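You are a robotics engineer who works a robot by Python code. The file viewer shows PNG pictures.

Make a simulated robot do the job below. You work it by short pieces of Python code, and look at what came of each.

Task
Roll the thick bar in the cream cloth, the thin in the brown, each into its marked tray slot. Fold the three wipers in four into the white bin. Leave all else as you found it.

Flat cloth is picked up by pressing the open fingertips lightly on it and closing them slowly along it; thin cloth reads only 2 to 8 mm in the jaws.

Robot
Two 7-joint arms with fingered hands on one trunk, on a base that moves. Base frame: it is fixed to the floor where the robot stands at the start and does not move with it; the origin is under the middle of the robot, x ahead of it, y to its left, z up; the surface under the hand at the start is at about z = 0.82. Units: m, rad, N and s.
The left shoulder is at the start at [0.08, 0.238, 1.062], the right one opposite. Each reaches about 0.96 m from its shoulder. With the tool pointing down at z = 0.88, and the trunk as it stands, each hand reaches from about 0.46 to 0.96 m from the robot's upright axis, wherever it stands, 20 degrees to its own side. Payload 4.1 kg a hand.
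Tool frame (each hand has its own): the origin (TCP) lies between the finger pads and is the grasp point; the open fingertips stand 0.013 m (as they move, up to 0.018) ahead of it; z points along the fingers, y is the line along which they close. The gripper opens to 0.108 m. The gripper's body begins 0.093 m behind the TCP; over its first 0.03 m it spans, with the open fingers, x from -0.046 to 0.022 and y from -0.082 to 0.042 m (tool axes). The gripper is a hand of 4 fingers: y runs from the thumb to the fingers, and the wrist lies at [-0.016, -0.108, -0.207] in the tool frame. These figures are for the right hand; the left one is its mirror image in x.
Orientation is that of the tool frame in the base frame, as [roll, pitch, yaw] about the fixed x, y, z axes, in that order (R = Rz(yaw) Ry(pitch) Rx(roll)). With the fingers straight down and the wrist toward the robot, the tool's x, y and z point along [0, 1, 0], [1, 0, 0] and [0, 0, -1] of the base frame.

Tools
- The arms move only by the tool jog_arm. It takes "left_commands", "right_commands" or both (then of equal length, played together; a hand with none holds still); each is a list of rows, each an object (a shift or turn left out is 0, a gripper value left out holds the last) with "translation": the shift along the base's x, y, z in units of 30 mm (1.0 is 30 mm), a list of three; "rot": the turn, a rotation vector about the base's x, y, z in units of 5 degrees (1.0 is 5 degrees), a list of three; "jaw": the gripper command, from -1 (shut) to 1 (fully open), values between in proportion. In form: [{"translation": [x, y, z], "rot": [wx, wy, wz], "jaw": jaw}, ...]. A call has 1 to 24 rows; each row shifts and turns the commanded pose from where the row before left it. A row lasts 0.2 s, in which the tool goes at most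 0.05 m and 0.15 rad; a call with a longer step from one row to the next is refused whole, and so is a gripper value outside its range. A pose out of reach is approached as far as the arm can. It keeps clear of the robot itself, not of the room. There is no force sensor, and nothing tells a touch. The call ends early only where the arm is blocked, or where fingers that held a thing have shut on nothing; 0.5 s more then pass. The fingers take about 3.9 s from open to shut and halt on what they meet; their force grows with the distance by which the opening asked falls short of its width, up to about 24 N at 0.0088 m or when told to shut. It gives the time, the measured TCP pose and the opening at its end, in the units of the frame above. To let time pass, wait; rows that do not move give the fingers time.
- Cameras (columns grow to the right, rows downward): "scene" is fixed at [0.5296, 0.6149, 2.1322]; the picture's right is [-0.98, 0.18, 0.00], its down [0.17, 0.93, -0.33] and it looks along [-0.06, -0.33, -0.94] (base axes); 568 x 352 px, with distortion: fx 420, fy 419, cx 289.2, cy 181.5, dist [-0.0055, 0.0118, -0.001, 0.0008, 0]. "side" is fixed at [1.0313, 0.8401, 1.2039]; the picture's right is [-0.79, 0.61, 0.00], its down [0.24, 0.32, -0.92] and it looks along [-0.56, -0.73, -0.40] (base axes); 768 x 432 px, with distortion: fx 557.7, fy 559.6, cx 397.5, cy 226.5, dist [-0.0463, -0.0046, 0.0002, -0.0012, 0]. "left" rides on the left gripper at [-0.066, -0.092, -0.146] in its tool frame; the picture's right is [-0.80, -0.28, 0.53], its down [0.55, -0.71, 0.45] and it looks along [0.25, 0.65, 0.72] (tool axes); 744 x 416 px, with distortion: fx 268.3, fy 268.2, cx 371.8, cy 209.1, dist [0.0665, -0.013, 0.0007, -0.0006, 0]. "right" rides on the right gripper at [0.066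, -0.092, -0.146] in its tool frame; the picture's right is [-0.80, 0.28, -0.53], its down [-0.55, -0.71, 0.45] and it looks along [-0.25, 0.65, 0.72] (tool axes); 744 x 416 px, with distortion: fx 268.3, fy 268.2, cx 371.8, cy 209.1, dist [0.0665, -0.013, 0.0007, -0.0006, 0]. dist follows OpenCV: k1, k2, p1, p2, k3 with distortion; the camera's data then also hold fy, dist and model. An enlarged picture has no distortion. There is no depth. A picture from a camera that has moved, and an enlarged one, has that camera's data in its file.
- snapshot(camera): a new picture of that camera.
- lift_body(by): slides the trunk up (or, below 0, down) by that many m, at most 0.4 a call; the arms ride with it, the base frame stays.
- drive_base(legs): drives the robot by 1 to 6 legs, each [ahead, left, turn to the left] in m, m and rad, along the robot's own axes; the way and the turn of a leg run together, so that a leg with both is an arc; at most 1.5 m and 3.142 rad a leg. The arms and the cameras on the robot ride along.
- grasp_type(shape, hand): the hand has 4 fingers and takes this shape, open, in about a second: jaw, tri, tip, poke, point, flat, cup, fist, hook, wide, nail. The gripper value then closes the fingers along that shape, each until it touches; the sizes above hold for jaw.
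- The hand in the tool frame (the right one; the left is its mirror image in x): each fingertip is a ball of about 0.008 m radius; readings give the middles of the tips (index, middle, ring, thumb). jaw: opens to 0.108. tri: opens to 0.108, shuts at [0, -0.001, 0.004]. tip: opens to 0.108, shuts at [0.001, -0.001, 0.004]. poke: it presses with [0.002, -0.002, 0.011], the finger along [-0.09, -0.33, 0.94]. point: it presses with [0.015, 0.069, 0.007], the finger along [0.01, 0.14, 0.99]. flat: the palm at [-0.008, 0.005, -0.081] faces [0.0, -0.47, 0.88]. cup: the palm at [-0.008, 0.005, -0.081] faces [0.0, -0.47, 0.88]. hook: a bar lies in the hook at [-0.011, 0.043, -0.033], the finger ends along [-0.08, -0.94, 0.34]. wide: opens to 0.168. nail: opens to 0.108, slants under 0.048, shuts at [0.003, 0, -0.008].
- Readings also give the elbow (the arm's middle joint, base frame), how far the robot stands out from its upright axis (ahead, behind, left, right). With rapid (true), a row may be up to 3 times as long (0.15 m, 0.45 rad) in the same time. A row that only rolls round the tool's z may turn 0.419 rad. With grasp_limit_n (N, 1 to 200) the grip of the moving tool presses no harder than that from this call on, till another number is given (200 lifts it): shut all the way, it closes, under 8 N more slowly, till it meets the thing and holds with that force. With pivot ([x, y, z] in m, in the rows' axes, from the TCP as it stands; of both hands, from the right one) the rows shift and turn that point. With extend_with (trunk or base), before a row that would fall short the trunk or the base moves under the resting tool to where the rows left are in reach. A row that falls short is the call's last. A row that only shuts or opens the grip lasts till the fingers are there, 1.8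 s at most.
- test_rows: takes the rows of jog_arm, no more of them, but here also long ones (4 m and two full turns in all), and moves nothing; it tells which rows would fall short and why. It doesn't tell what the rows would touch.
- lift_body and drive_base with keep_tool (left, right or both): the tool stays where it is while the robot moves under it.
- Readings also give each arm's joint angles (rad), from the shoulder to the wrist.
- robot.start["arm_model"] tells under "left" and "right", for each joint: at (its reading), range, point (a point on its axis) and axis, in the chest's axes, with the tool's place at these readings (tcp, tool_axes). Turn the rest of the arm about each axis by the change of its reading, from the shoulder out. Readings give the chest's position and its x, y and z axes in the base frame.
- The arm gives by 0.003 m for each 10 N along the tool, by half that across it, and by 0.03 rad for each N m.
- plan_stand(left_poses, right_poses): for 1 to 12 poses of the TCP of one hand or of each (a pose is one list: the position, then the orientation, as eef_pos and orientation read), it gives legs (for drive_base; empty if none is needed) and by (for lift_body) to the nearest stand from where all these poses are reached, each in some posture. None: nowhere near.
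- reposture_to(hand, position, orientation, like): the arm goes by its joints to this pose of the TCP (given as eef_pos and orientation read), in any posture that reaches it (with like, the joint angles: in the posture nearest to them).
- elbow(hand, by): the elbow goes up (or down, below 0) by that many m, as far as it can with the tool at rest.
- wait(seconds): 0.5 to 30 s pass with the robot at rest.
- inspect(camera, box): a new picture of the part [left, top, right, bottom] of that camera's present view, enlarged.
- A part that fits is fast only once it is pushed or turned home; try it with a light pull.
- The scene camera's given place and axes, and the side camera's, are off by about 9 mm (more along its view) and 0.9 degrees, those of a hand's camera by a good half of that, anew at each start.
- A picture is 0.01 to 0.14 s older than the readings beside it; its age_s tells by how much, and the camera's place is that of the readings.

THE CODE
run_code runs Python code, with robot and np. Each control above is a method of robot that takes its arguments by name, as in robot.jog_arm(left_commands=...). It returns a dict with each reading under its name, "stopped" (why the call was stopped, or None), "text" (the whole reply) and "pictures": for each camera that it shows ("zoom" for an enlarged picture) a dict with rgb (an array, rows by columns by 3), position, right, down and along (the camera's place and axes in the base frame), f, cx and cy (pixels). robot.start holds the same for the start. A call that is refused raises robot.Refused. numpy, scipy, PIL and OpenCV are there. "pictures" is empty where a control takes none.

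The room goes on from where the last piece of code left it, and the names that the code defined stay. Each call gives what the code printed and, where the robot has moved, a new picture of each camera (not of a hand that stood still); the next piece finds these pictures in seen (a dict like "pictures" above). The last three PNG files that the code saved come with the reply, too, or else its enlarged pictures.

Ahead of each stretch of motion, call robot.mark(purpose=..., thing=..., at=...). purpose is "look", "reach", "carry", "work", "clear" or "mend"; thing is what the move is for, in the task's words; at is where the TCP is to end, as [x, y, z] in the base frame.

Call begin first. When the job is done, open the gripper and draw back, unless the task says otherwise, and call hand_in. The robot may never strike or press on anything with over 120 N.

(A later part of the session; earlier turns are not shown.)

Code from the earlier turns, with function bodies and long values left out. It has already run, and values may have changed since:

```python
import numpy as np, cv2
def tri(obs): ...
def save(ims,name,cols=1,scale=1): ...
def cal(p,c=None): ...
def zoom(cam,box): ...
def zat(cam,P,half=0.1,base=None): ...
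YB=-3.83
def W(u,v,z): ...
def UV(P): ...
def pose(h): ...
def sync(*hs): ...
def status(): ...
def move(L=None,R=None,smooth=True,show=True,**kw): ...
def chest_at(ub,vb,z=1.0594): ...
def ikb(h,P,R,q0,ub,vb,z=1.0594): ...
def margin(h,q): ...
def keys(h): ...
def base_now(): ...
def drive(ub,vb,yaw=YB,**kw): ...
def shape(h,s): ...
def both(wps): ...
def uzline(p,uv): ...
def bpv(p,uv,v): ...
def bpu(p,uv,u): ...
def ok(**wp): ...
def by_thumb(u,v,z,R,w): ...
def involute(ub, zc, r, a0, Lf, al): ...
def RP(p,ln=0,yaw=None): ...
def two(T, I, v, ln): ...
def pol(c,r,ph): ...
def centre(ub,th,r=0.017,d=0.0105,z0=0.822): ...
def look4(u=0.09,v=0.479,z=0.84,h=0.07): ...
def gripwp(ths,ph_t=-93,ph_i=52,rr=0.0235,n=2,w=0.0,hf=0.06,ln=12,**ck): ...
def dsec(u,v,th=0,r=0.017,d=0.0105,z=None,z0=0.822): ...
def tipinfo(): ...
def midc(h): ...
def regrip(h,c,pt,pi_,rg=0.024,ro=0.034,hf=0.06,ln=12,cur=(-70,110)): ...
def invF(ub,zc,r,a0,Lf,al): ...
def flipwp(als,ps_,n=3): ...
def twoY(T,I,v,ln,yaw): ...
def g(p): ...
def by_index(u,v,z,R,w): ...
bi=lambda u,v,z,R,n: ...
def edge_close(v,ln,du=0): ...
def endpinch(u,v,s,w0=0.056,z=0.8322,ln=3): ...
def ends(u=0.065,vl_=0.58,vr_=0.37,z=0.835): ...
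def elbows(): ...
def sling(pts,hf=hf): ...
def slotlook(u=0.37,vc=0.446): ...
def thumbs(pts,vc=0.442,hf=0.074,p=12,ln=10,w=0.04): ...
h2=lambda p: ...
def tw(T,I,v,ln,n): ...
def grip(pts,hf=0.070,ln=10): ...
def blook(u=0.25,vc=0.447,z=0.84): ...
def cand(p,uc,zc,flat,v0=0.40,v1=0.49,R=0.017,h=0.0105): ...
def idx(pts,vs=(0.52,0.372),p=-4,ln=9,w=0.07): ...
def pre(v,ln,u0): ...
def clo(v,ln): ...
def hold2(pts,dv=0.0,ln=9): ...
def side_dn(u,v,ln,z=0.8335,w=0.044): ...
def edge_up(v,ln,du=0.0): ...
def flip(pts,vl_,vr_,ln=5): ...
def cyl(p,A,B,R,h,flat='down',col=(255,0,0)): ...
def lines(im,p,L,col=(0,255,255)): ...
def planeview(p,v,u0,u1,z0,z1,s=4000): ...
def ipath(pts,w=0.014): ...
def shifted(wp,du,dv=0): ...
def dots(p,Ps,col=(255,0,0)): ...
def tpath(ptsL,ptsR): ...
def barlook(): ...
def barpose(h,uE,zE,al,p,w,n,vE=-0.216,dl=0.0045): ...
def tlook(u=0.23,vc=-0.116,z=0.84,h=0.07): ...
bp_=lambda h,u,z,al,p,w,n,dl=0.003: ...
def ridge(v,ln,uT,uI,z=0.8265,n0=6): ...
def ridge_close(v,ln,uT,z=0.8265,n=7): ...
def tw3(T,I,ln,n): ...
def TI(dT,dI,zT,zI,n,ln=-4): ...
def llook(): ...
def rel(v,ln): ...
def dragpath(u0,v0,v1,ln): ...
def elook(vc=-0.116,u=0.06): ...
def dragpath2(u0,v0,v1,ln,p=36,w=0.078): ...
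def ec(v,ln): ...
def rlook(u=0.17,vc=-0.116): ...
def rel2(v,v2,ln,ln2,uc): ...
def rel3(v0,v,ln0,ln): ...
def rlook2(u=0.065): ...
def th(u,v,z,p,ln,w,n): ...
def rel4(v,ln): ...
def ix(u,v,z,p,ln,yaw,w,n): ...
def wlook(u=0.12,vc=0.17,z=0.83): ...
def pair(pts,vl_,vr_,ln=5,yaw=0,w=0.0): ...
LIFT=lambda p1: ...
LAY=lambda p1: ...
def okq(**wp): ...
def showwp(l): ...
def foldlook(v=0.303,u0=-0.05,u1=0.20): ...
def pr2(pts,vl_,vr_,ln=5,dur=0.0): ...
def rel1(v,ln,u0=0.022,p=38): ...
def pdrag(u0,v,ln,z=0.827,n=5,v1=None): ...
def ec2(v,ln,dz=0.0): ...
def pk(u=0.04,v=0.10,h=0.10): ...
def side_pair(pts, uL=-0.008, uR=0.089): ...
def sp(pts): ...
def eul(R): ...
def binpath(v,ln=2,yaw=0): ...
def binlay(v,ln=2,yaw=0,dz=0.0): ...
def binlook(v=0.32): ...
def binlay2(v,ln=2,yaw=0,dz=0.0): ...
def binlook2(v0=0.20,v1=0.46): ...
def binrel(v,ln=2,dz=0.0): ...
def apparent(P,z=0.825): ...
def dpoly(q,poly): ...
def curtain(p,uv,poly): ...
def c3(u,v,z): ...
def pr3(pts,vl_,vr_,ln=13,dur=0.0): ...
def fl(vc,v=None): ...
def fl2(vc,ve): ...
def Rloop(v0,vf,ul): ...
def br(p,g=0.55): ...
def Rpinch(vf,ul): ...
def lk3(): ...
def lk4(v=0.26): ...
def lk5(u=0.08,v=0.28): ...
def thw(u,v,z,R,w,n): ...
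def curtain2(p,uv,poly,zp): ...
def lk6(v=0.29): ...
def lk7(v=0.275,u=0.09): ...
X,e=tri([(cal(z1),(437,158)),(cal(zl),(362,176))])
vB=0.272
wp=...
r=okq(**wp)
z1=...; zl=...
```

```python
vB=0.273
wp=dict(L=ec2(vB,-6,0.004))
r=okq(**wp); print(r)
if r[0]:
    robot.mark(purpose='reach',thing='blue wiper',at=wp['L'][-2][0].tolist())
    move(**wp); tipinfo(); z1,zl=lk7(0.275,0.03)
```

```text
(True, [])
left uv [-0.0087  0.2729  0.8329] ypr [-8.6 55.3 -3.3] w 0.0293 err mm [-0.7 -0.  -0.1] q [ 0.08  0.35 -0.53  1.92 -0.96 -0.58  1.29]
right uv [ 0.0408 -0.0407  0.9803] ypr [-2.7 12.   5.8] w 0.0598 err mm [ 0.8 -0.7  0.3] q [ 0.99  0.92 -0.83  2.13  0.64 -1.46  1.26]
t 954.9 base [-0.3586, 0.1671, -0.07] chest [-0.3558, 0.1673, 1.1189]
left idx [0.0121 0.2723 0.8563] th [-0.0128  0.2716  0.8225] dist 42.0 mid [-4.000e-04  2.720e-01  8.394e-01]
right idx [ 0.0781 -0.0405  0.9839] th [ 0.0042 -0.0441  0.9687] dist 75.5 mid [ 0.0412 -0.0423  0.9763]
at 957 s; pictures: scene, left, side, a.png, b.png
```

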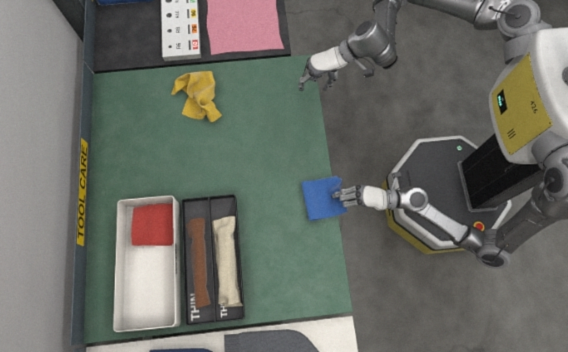

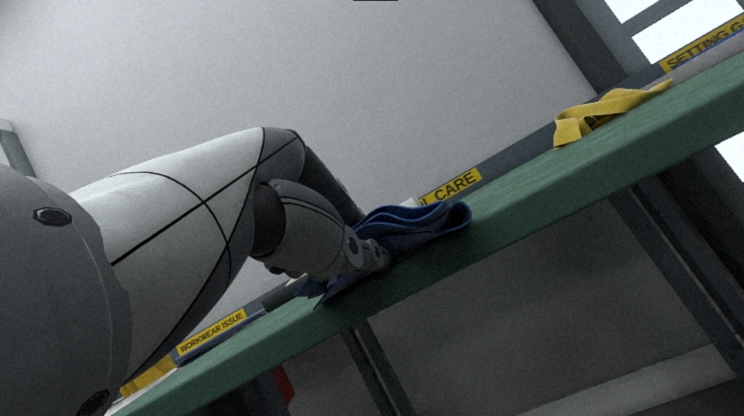

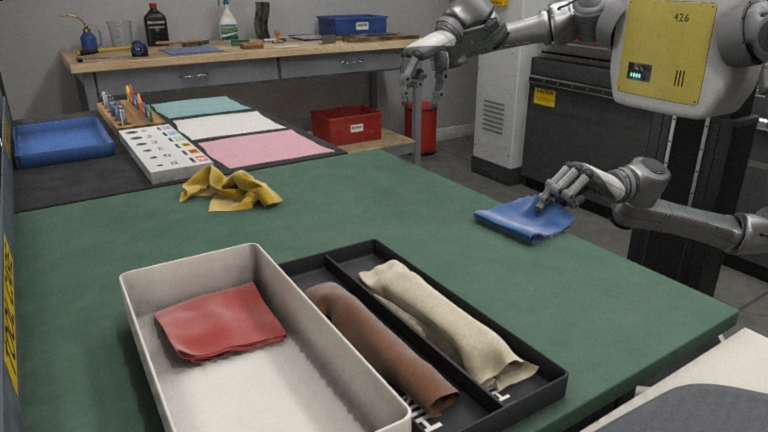

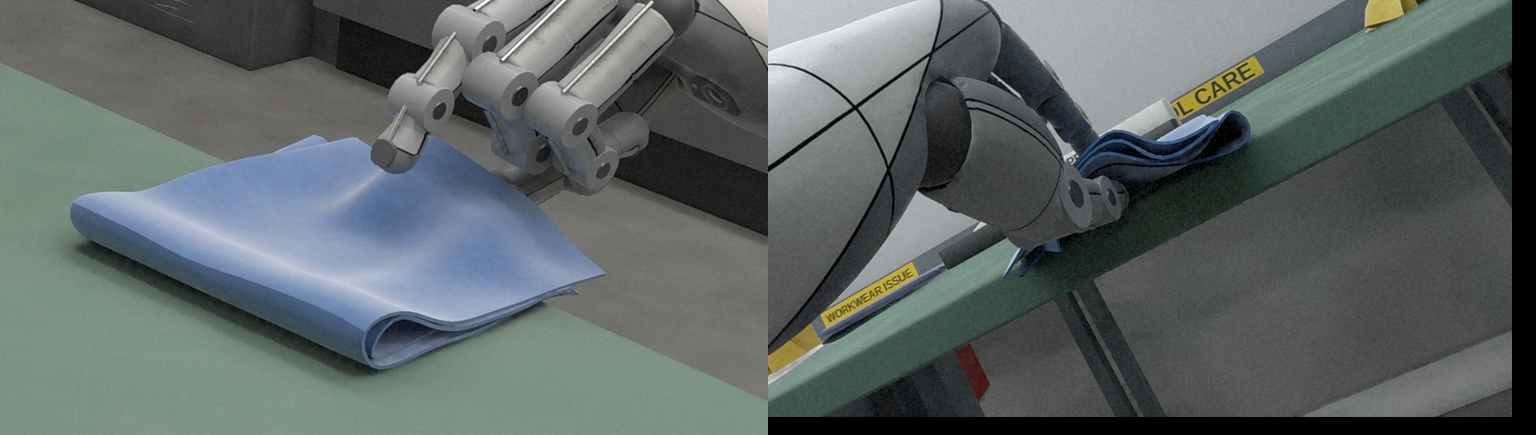

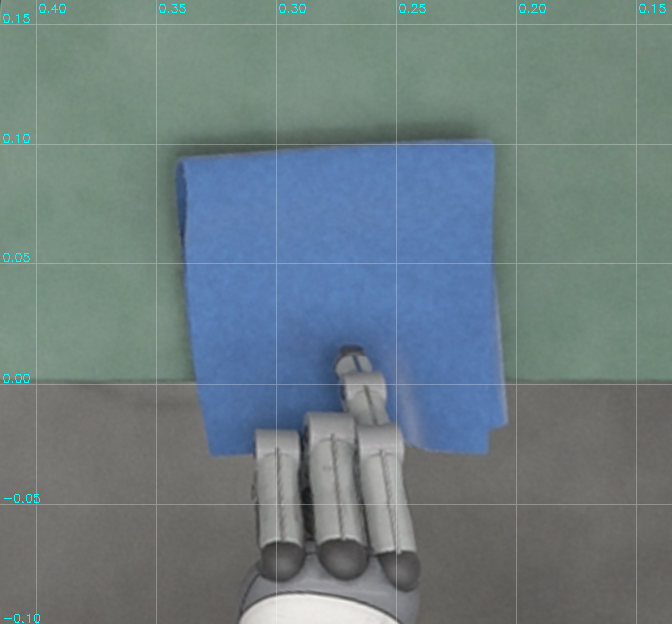

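```python
move(L=[(None,None,0.027,1),(None,None,0.0,7)]); tipinfo(); z1,zl=lk7(0.275,0.03)
```

```text
left uv [-0.0087  0.2729  0.8331] ypr [-8.7 55.4 -3.3] w 0.0077 err mm [-0.7 -0.   0.1] q [ 0.08  0.35 -0.53  1.92 -0.96 -0.58  1.29]
right uv [ 0.0408 -0.0408  0.9803] ypr [-2.7 12.   5.8] w 0.0598 err mm [ 0.8 -0.8  0.3] q [ 0.99  0.92 -0.83  2.13  0.64 -1.46  1.26]
t 962.2 base [-0.3586, 0.1671, -0.07] chest [-0.3558, 0.1673, 1.1189]
left idx [-0.0025  0.271   0.8381] th [-0.012   0.2722  0.8253] dist 16.0 mid [-0.0072  0.2716  0.8317]
right idx [ 0.0781 -0.0406  0.9839] th [ 0.0042 -0.0442  0.9687] dist 75.5 mid [ 0.0412 -0.0424  0.9763]
at 964 s; pictures: scene, left, side, a.png, b.png
```

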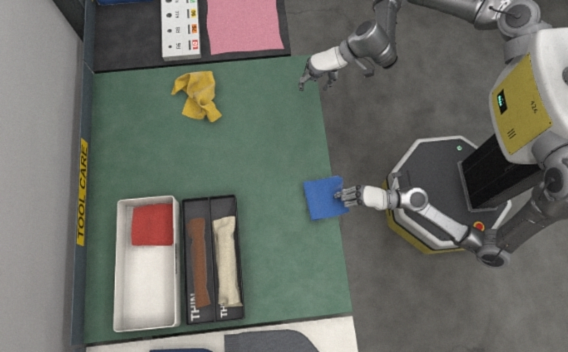

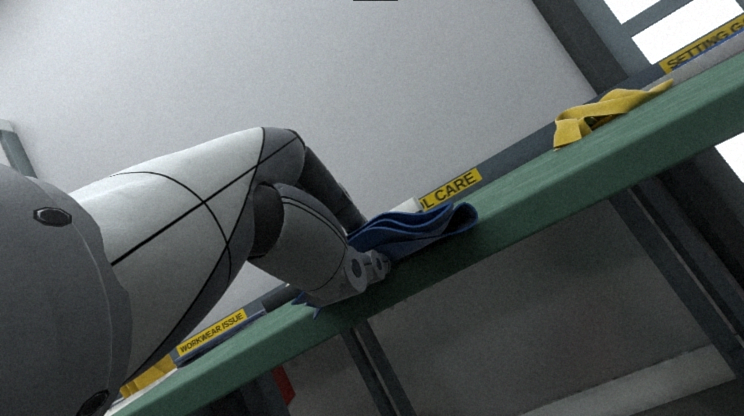

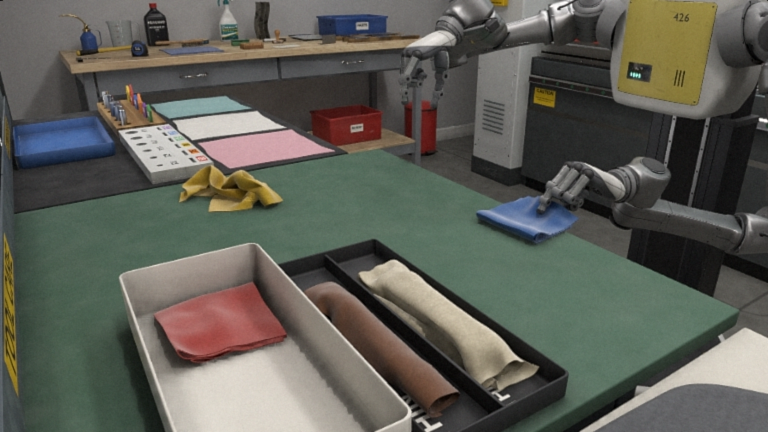

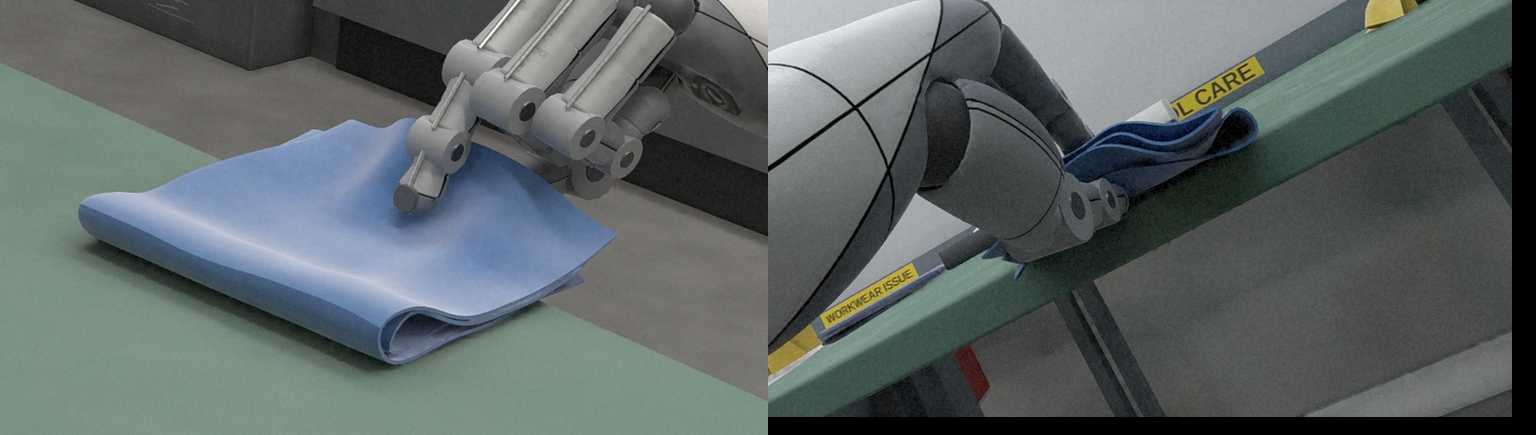

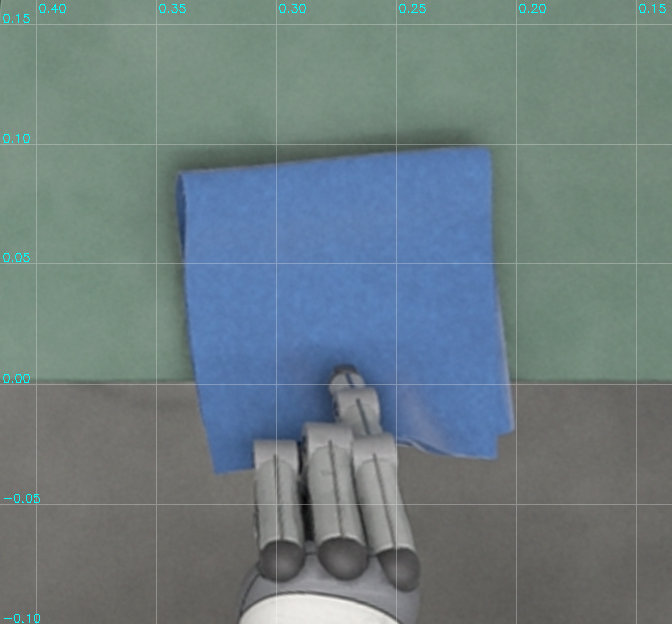

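```python
wp=dict(L=[(W(-0.004,0.274,0.865),RP(50,-6),0.0,2),(W(0.030,0.280,0.915),RP(42,-5),0.0,3),(W(0.080,0.31,0.975),RP(34,-3),0.0,3),(W(0.20,0.42,1.035),RP(30,0),0.0,6)])
r=okq(**wp); print(r)
if r[0]:
    robot.mark(purpose='carry',thing='blue wiper',at=W(0.548,0.43,0.866).tolist())
    move(**wp); tipinfo(); elbows()
    z1=zat('side',W(0.20,0.42,0.98),0.10); zl=zoom('left',[200,130,600,416]); save([br(z1,0.7),br(zl,0.7)],'a.png',2)
    vb_=0.432
    wpb=dict(L=[(W(0.60,vb_,1.03),RP(38,2),0.0,6),(W(0.634,vb_,0.946),RP(42,2),0.0,5)]+binlay2(vb_))
    for ub in(-0.30,-0.34):
        print(ub,okq(**shifted(wpb,-(ub+0.6385),0)))
```

```text
(True, [])
left uv [0.1993 0.42   1.0352] ypr [-3.6 30.   0. ] w 0.0075 err mm [-0.7 -0.   0.2] q [ 0.88  0.71 -0.41  1.64  0.35 -1.15  0.67]
right uv [ 0.0407 -0.0404  0.9805] ypr [-2.7 12.   5.8] w 0.0598 err mm [ 0.7 -0.4  0.5] q [ 0.99  0.92 -0.83  2.13  0.64 -1.46  1.26]
t 967.1 base [-0.3586, 0.1671, -0.07] chest [-0.3545, 0.1676, 1.1191]
left idx [0.2071 0.4183 1.0369] th [0.193  0.4193 1.0295] dist 16.0 mid [0.2    0.4188 1.0332]
right idx [ 0.078  -0.0402  0.9841] th [ 0.0041 -0.0439  0.9689] dist 75.5 mid [ 0.0411 -0.0421  0.9765]
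left elbow [-0.2577  0.556   0.973 ]
right elbow [-0.2699 -0.3548  1.037 ]
-0.3 (True, [])
-0.34 (True, [])
at 968 s; pictures: scene, left, side, a.png
```

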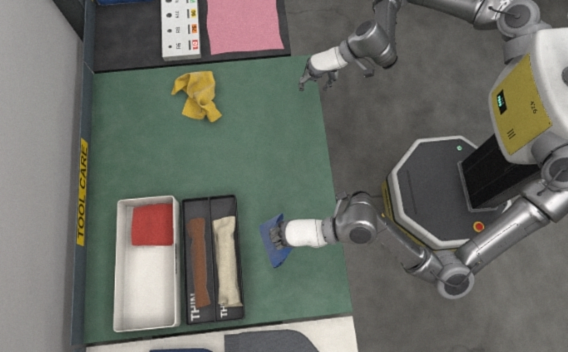

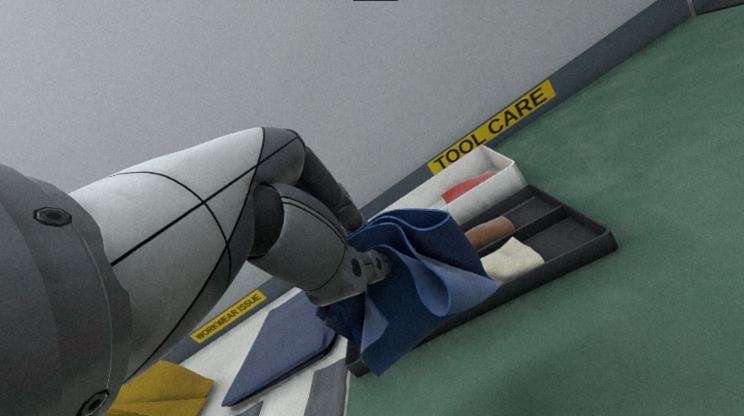

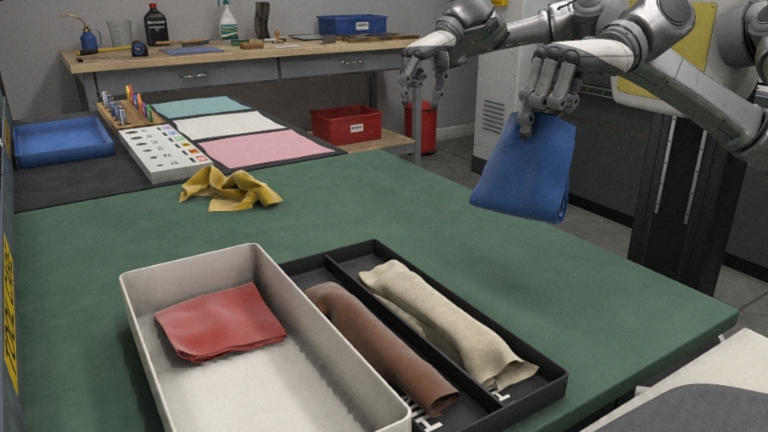

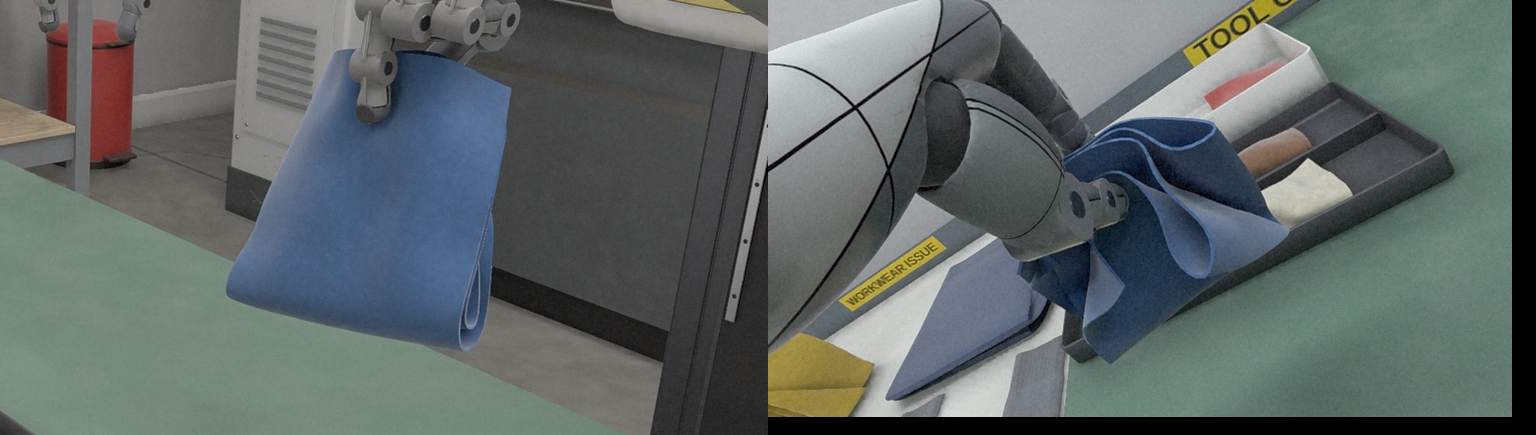

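```python
drive(-0.32,0.125); status(); elbows()
vb_=0.432
wp=dict(L=[(W(0.600,vb_,1.02),RP(37,2),0.0,4),(W(0.630,vb_,0.962),RP(42,2),0.0,4)])
r=okq(**wp); print(r)
if r[0]:
    move(**wp); z1,z2=binlook(0.43); zl=zoom('left',[200,130,600,416]); save([br(zl,0.7)],'b.png')
```

```text
base uv [-0.315   0.1217  0.    ] -3.4950425502980216
left uv [0.5219 0.4244 1.0348] ypr [-3.3 30.1  0. ] w 0.0075 err mm [0. 0. 0.] q [ 0.88  0.71 -0.41  1.64  0.35 -1.15  0.67]
right uv [ 0.3654 -0.0364  0.9805] ypr [-2.4 12.   5.8] w 0.0598 err mm [0. 0. 0.] q [ 0.99  0.92 -0.83  2.13  0.64 -1.46  1.26]
t 971.4 base [-0.0362, 0.1425, -0.061] chest [-0.0312, 0.1468, 1.1191]
left elbow [0.0639 0.5575 0.972 ]
right elbow [ 0.0566 -0.352   1.037 ]
(True, [])
left uv [0.6297 0.4314 0.9617] ypr [-2.7 41.9  1.8] w 0.0075 err mm [-0.3 -0.6 -0.3] q [ 0.91  0.5  -0.41  1.11  0.02 -0.58  0.7 ]
right uv [ 0.3655 -0.0367  0.9805] ypr [-2.4 12.   5.8] w 0.0598 err mm [0. 0. 0.] q [ 0.99  0.92 -0.83  2.13  0.64 -1.46  1.26]
t 974.1 base [-0.0362, 0.1425, -0.061] chest [-0.031, 0.1465, 1.1191]
at 974 s; pictures: scene, right, left, side, a.png, b.png
```

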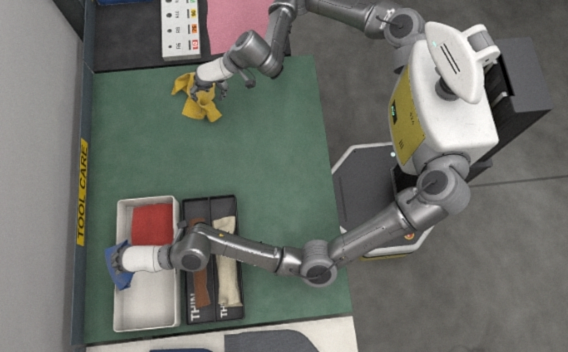

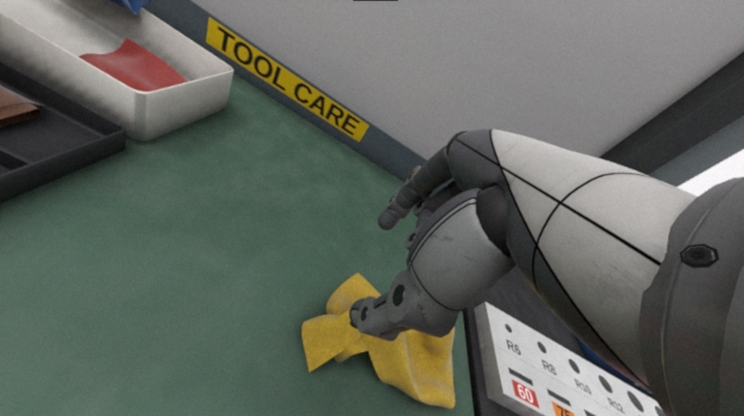

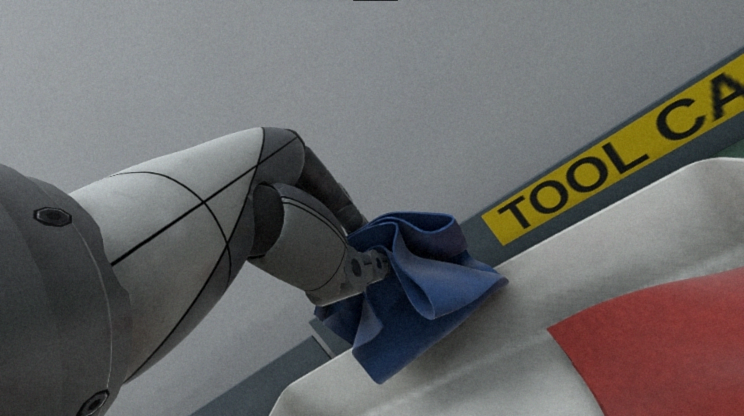

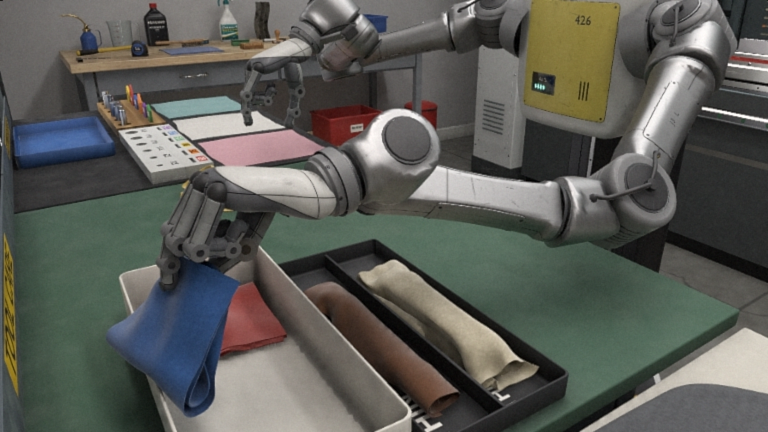

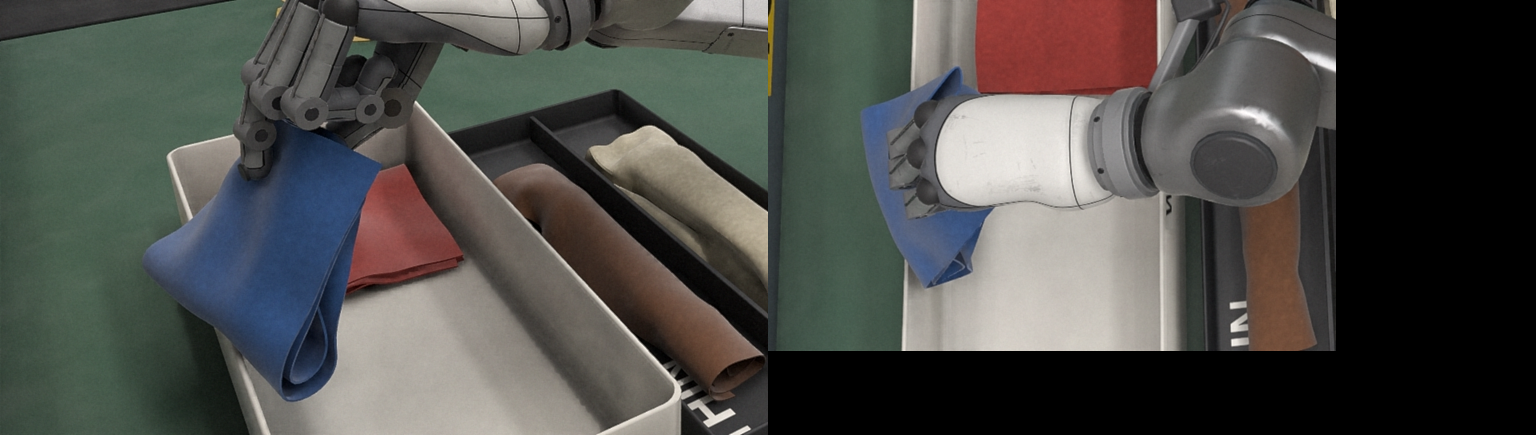

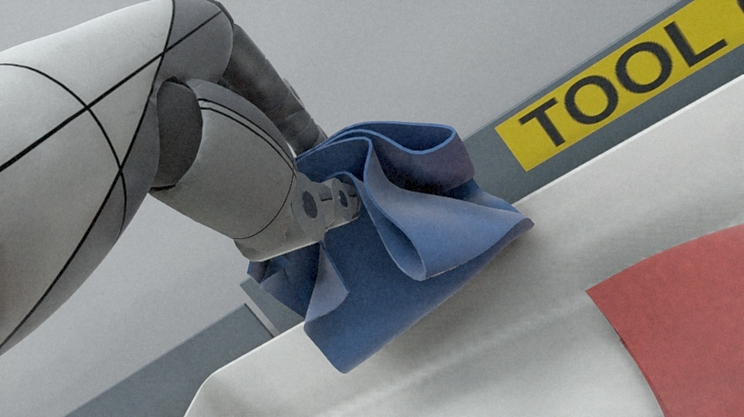

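```python
for a_,b_ in [((143,262),(533,222)),((305,398),(345,372))]:
    X,e=tri([(cal(z1),a_),(cal(zl),b_)]); print(UV(X).round(4),np.round(e,4))
for a_,b_ in [((143,262),(94,108)),((297,400),(162,288))]:
    X,e=tri([(cal(z1),a_),(cal(z2),b_)]); print(UV(X).round(4),np.round(e,4))
```

```text
[0.6923 0.3625 0.8767] [0.0126 0.0126]
[0.6469 0.4972 0.8695] [0.0028 0.0028]
[0.699  0.3774 0.8985] [0.0003 0.0003]
[0.6564 0.5001 0.8776] [0.0037 0.0037]
at 974 s; pictures: none, as the robot has not moved
```

```python
wp=dict(L=[(W(0.597,0.434,0.962),RP(38,2,YB-12),0.0,4),(W(0.606,0.434,0.940),RP(38,2,YB-12),0.0,3)])
r=okq(**wp); print(r)
if r[0]:
    move(**wp); z1,z2=binlook(0.43); zl=zoom('left',[200,130,600,416]); save([br(zl,0.7)],'b.png')
```

```text
(True, [])
left uv [0.6063 0.4342 0.9394] ypr [-14.6  38.1   1.4] w 0.0075 err mm [ 0.3  0.1 -0.6] q [ 0.88  0.68 -0.55  1.22  0.46 -0.51  0.49]
right uv [ 0.3657 -0.0364  0.9803] ypr [-2.4 12.   5.8] w 0.0598 err mm [0. 0. 0.] q [ 0.99  0.92 -0.83  2.13  0.64 -1.46  1.26]
t 976.2 base [-0.0362, 0.1425, -0.061] chest [-0.0307, 0.1467, 1.1191]
at 977 s; pictures: scene, left, side, a.png, b.png
```

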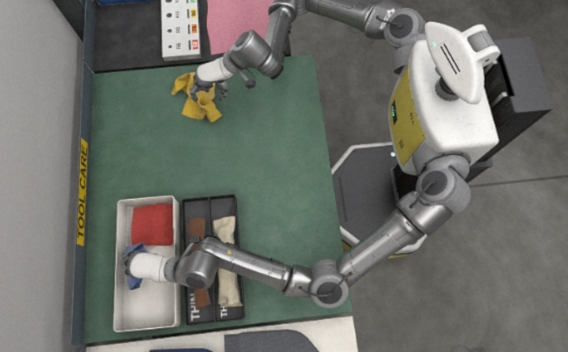

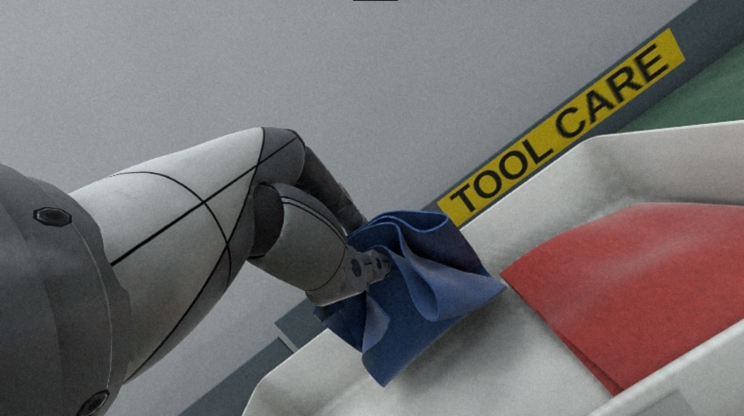

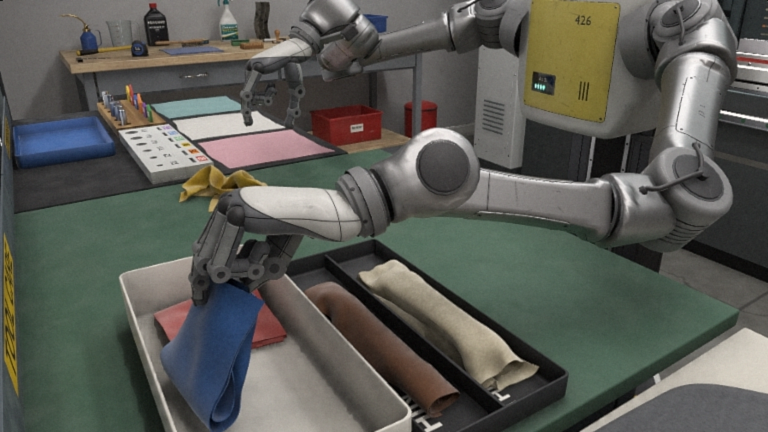

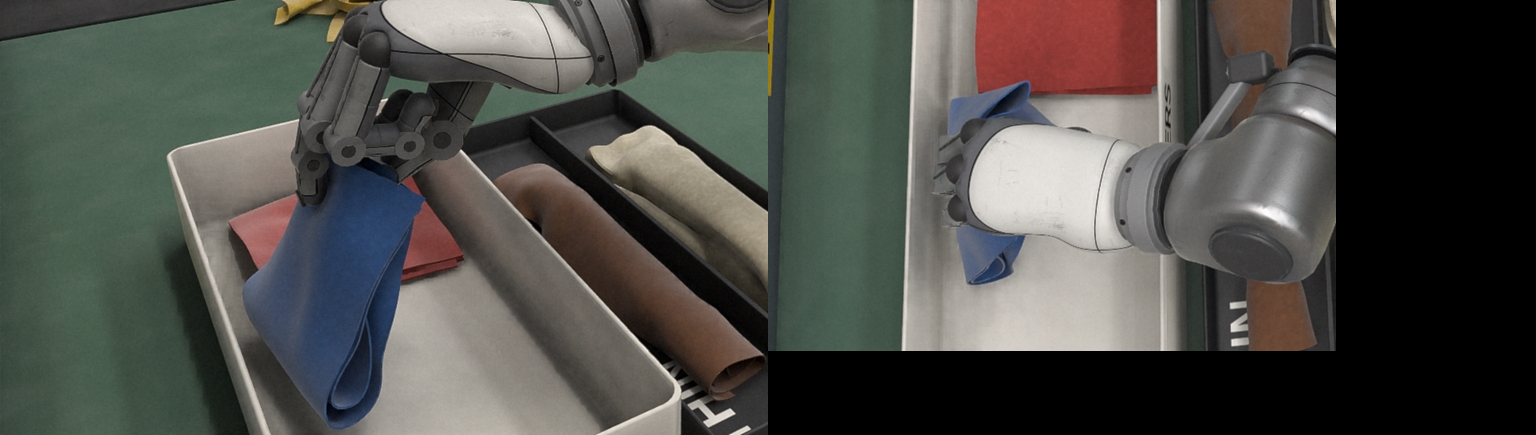

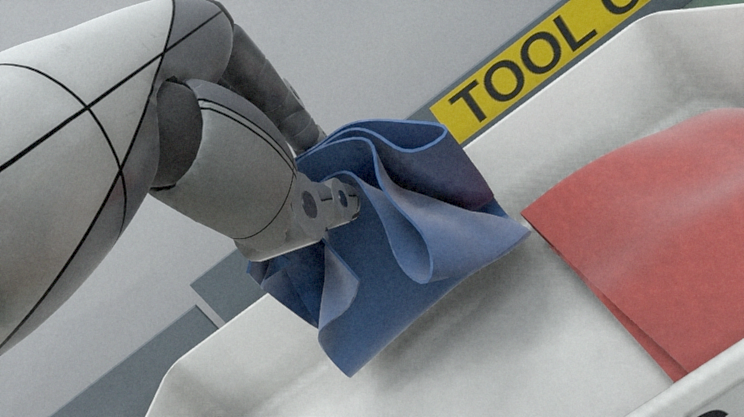

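```python
for a_,b_ in [((255,325),(531,234)),((345,428),(350,377))]:
    X,e=tri([(cal(z1),a_),(cal(zl),b_)]); print(UV(X).round(4),np.round(e,4))
for a_,b_ in [((246,295),(184,100)),((330,425),(200,283))]:
    X,e=tri([(cal(z1),a_),(cal(z2),b_)]); print(UV(X).round(4),np.round(e,4))
for a_,b_ in [((531,234),(195,100)),((350,377),(212,283))]:
    X,e=tri([(cal(zl),a_),(cal(z2),b_)]); print(UV(X).round(4),np.round(e,4))
```

```text
[0.6504 0.366  0.8292] [0.0012 0.0012]
[0.631  0.4962 0.8413] [0.0028 0.0028]
[0.6533 0.3699 0.8541] [0.0017 0.0017]
[0.6419 0.4962 0.8512] [0.0022 0.0022]
[0.6573 0.3642 0.8254] [0.0001 0.0001]
[0.6381 0.4978 0.836 ] [0.0043 0.0043]
at 977 s; pictures: none, as the robot has not moved
```

```python
vb_=0.437
wp=dict(L=[(W(0.604,vb_,0.926),RP(36,2,YB-10),0.0,2),(W(0.580,vb_,0.911),RP(29,2,YB-7),0.0,2),(W(0.560,vb_,0.892),RP(21,2,YB-4),0.0,2)])
r=okq(**wp); print(r)
if r[0]:
    move(**wp); z1,z2=binlook(0.43); zl=zoom('left',[200,130,600,416]); save([br(zl,0.7)],'b.png')
```

```text
(True, [])
left uv [0.5595 0.4365 0.8924] ypr [-7.3 21.   1.9] w 0.0075 err mm [-0.5 -0.4  0.4] q [ 0.88  0.7  -0.61  1.34  0.47 -0.9   0.61]
right uv [ 0.3656 -0.0365  0.9804] ypr [-2.4 12.   5.8] w 0.0598 err mm [0. 0. 0.] q [ 0.99  0.92 -0.83  2.13  0.64 -1.46  1.26]
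t 978.4 base [-0.0362, 0.1425, -0.061] chest [-0.031, 0.1468, 1.1192]
at 981 s; pictures: scene, left, side, a.png, b.png
```

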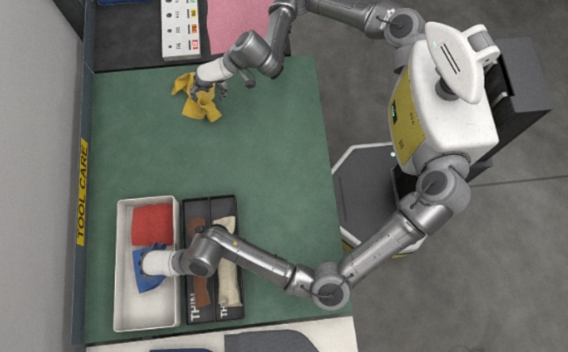

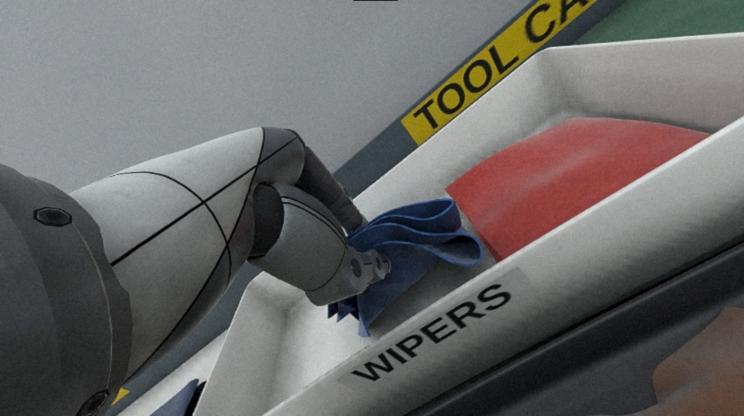

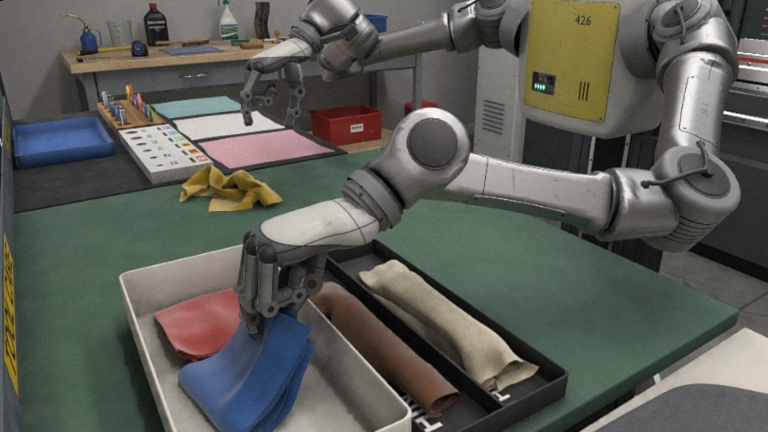

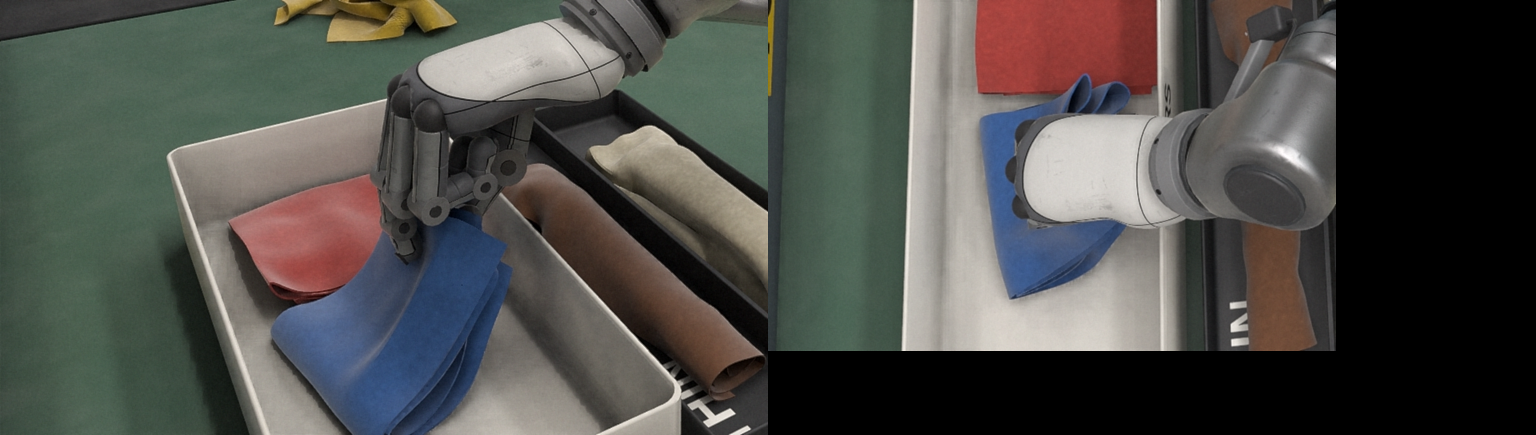

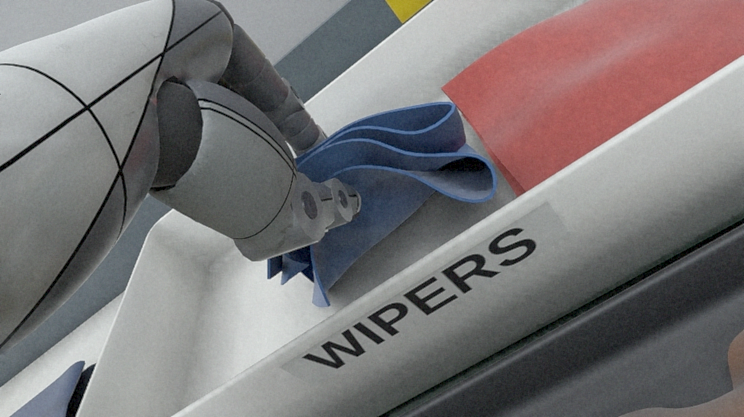

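```python
for a_,b_ in [((505,305),(320,305)),((512,268),(285,280)),((503,245),(270,275))]:
    X,e=tri([(cal(z1),a_),(cal(zl),b_)]); print(UV(X).round(4),np.round(e,4))
wp=dict(L=[(W(0.549,0.447,0.876),RP(15,2,YB-2),0.0,2),(W(0.546,0.443,0.865),RP(12,2,YB),0.0,1),(W(0.548,0.428,0.858),RP(11,2,YB),0.0,2)])
r=okq(**wp); print(r)
if r[0]:
    move(**wp); z1,z2=binlook(0.43); zl=zoom('left',[200,130,600,416]); save([br(zl,0.7)],'b.png')
```

```text
[0.5347 0.4715 0.8627] [0.0014 0.0014]
[0.5313 0.4713 0.8872] [0.0038 0.0038]
[0.5303 0.4681 0.8986] [0.0002 0.0002]
(True, [])
left uv [0.5476 0.4281 0.858 ] ypr [-3.5 10.9  2.2] w 0.0075 err mm [-0.4  0.2  0. ] q [ 0.92  0.66 -0.65  1.28  0.53 -1.06  0.62]
right uv [ 0.3658 -0.0367  0.9803] ypr [-2.4 12.   5.8] w 0.0598 err mm [0. 0. 0.] q [ 0.99  0.92 -0.83  2.13  0.64 -1.46  1.26]
t 987.5 base [-0.0362, 0.1425, -0.061] chest [-0.0308, 0.1465, 1.1192]
at 988 s; pictures: scene, left, side, a.png, b.png
```

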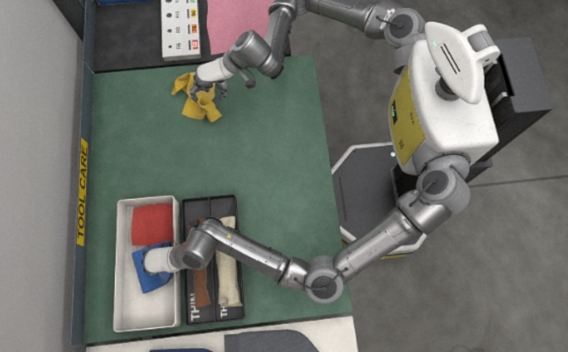

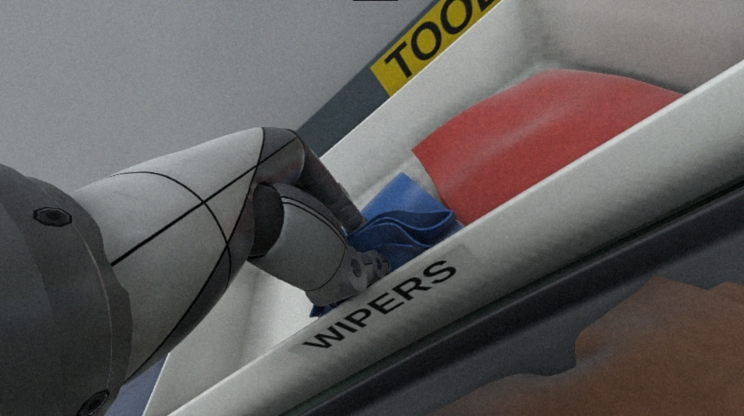

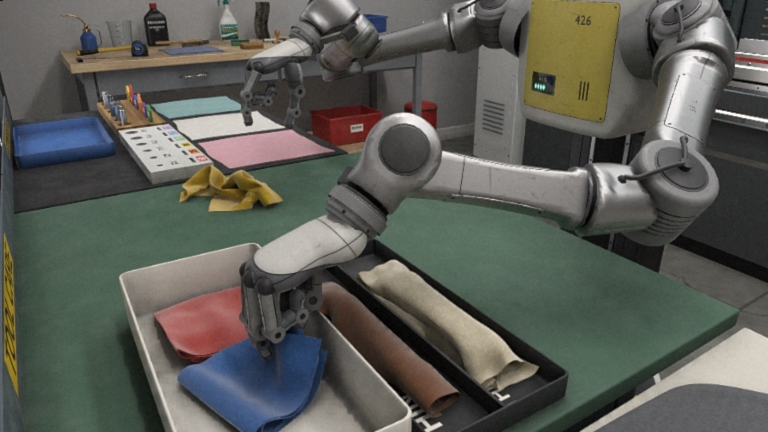

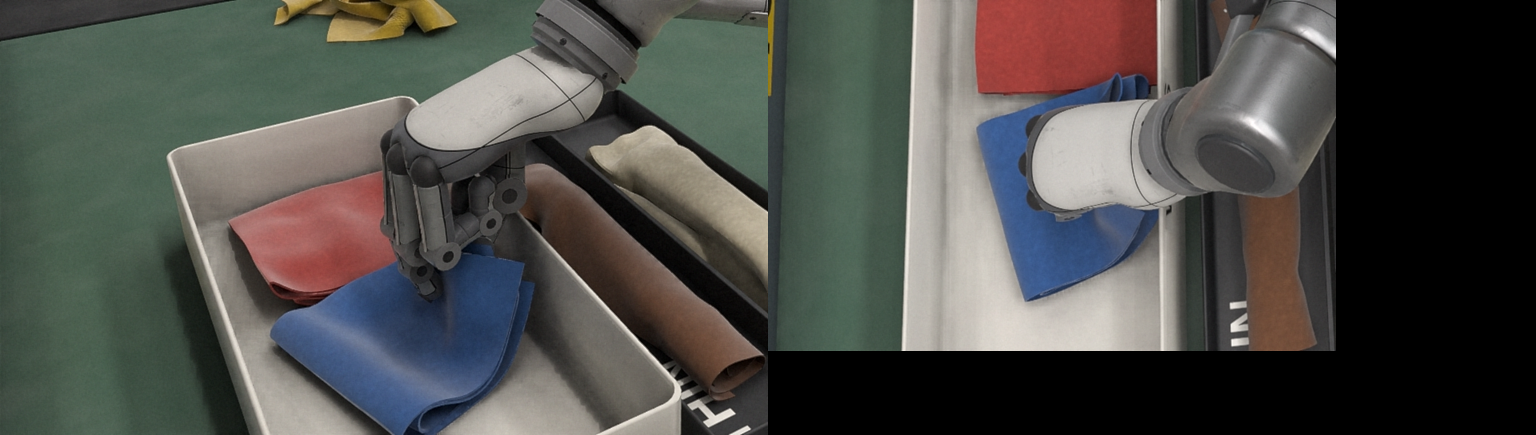

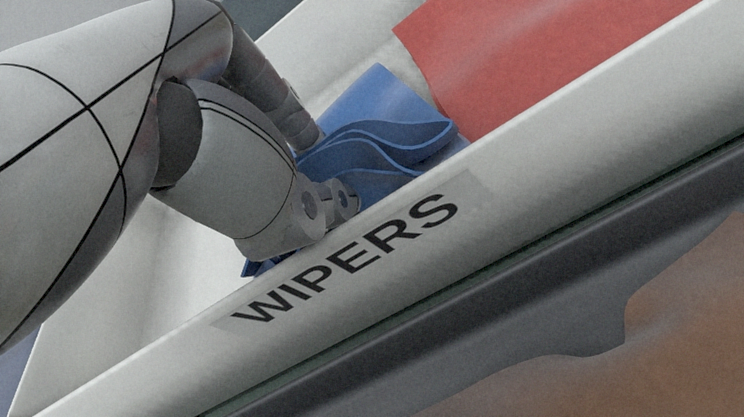

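```python
vb_=0.432
wp=dict(L=[(W(0.556,vb_,0.860),RP(9,2),0.017,5),(W(0.553,vb_,0.892),RP(9,2),0.022,3),(W(0.546,vb_,0.930),RP(9,2),0.030,3)])
r=okq(**wp); print(r)
if r[0]:
    robot.mark(purpose='clear',thing='blue wiper',at=wp['L'][-1][0].tolist())
    move(**wp); z1,z2=binlook(0.43); zl=zoom('left',[200,130,600,416]); save([br(zl,0.7)],'b.png')
```

```text
(True, [])
left uv [0.5455 0.4324 0.9303] ypr [-3.7  9.   2. ] w 0.0286 err mm [-0.4  0.4  0.3] q [ 1.02  0.7  -0.61  1.31  0.63 -1.2   0.58]
right uv [ 0.3656 -0.0366  0.9804] ypr [-2.4 12.   5.8] w 0.0598 err mm [0. 0. 0.] q [ 0.99  0.92 -0.83  2.13  0.64 -1.46  1.26]
t 990.4 base [-0.0362, 0.1425, -0.061] chest [-0.031, 0.1466, 1.1192]
at 990 s; pictures: scene, left, side, a.png, b.png
```

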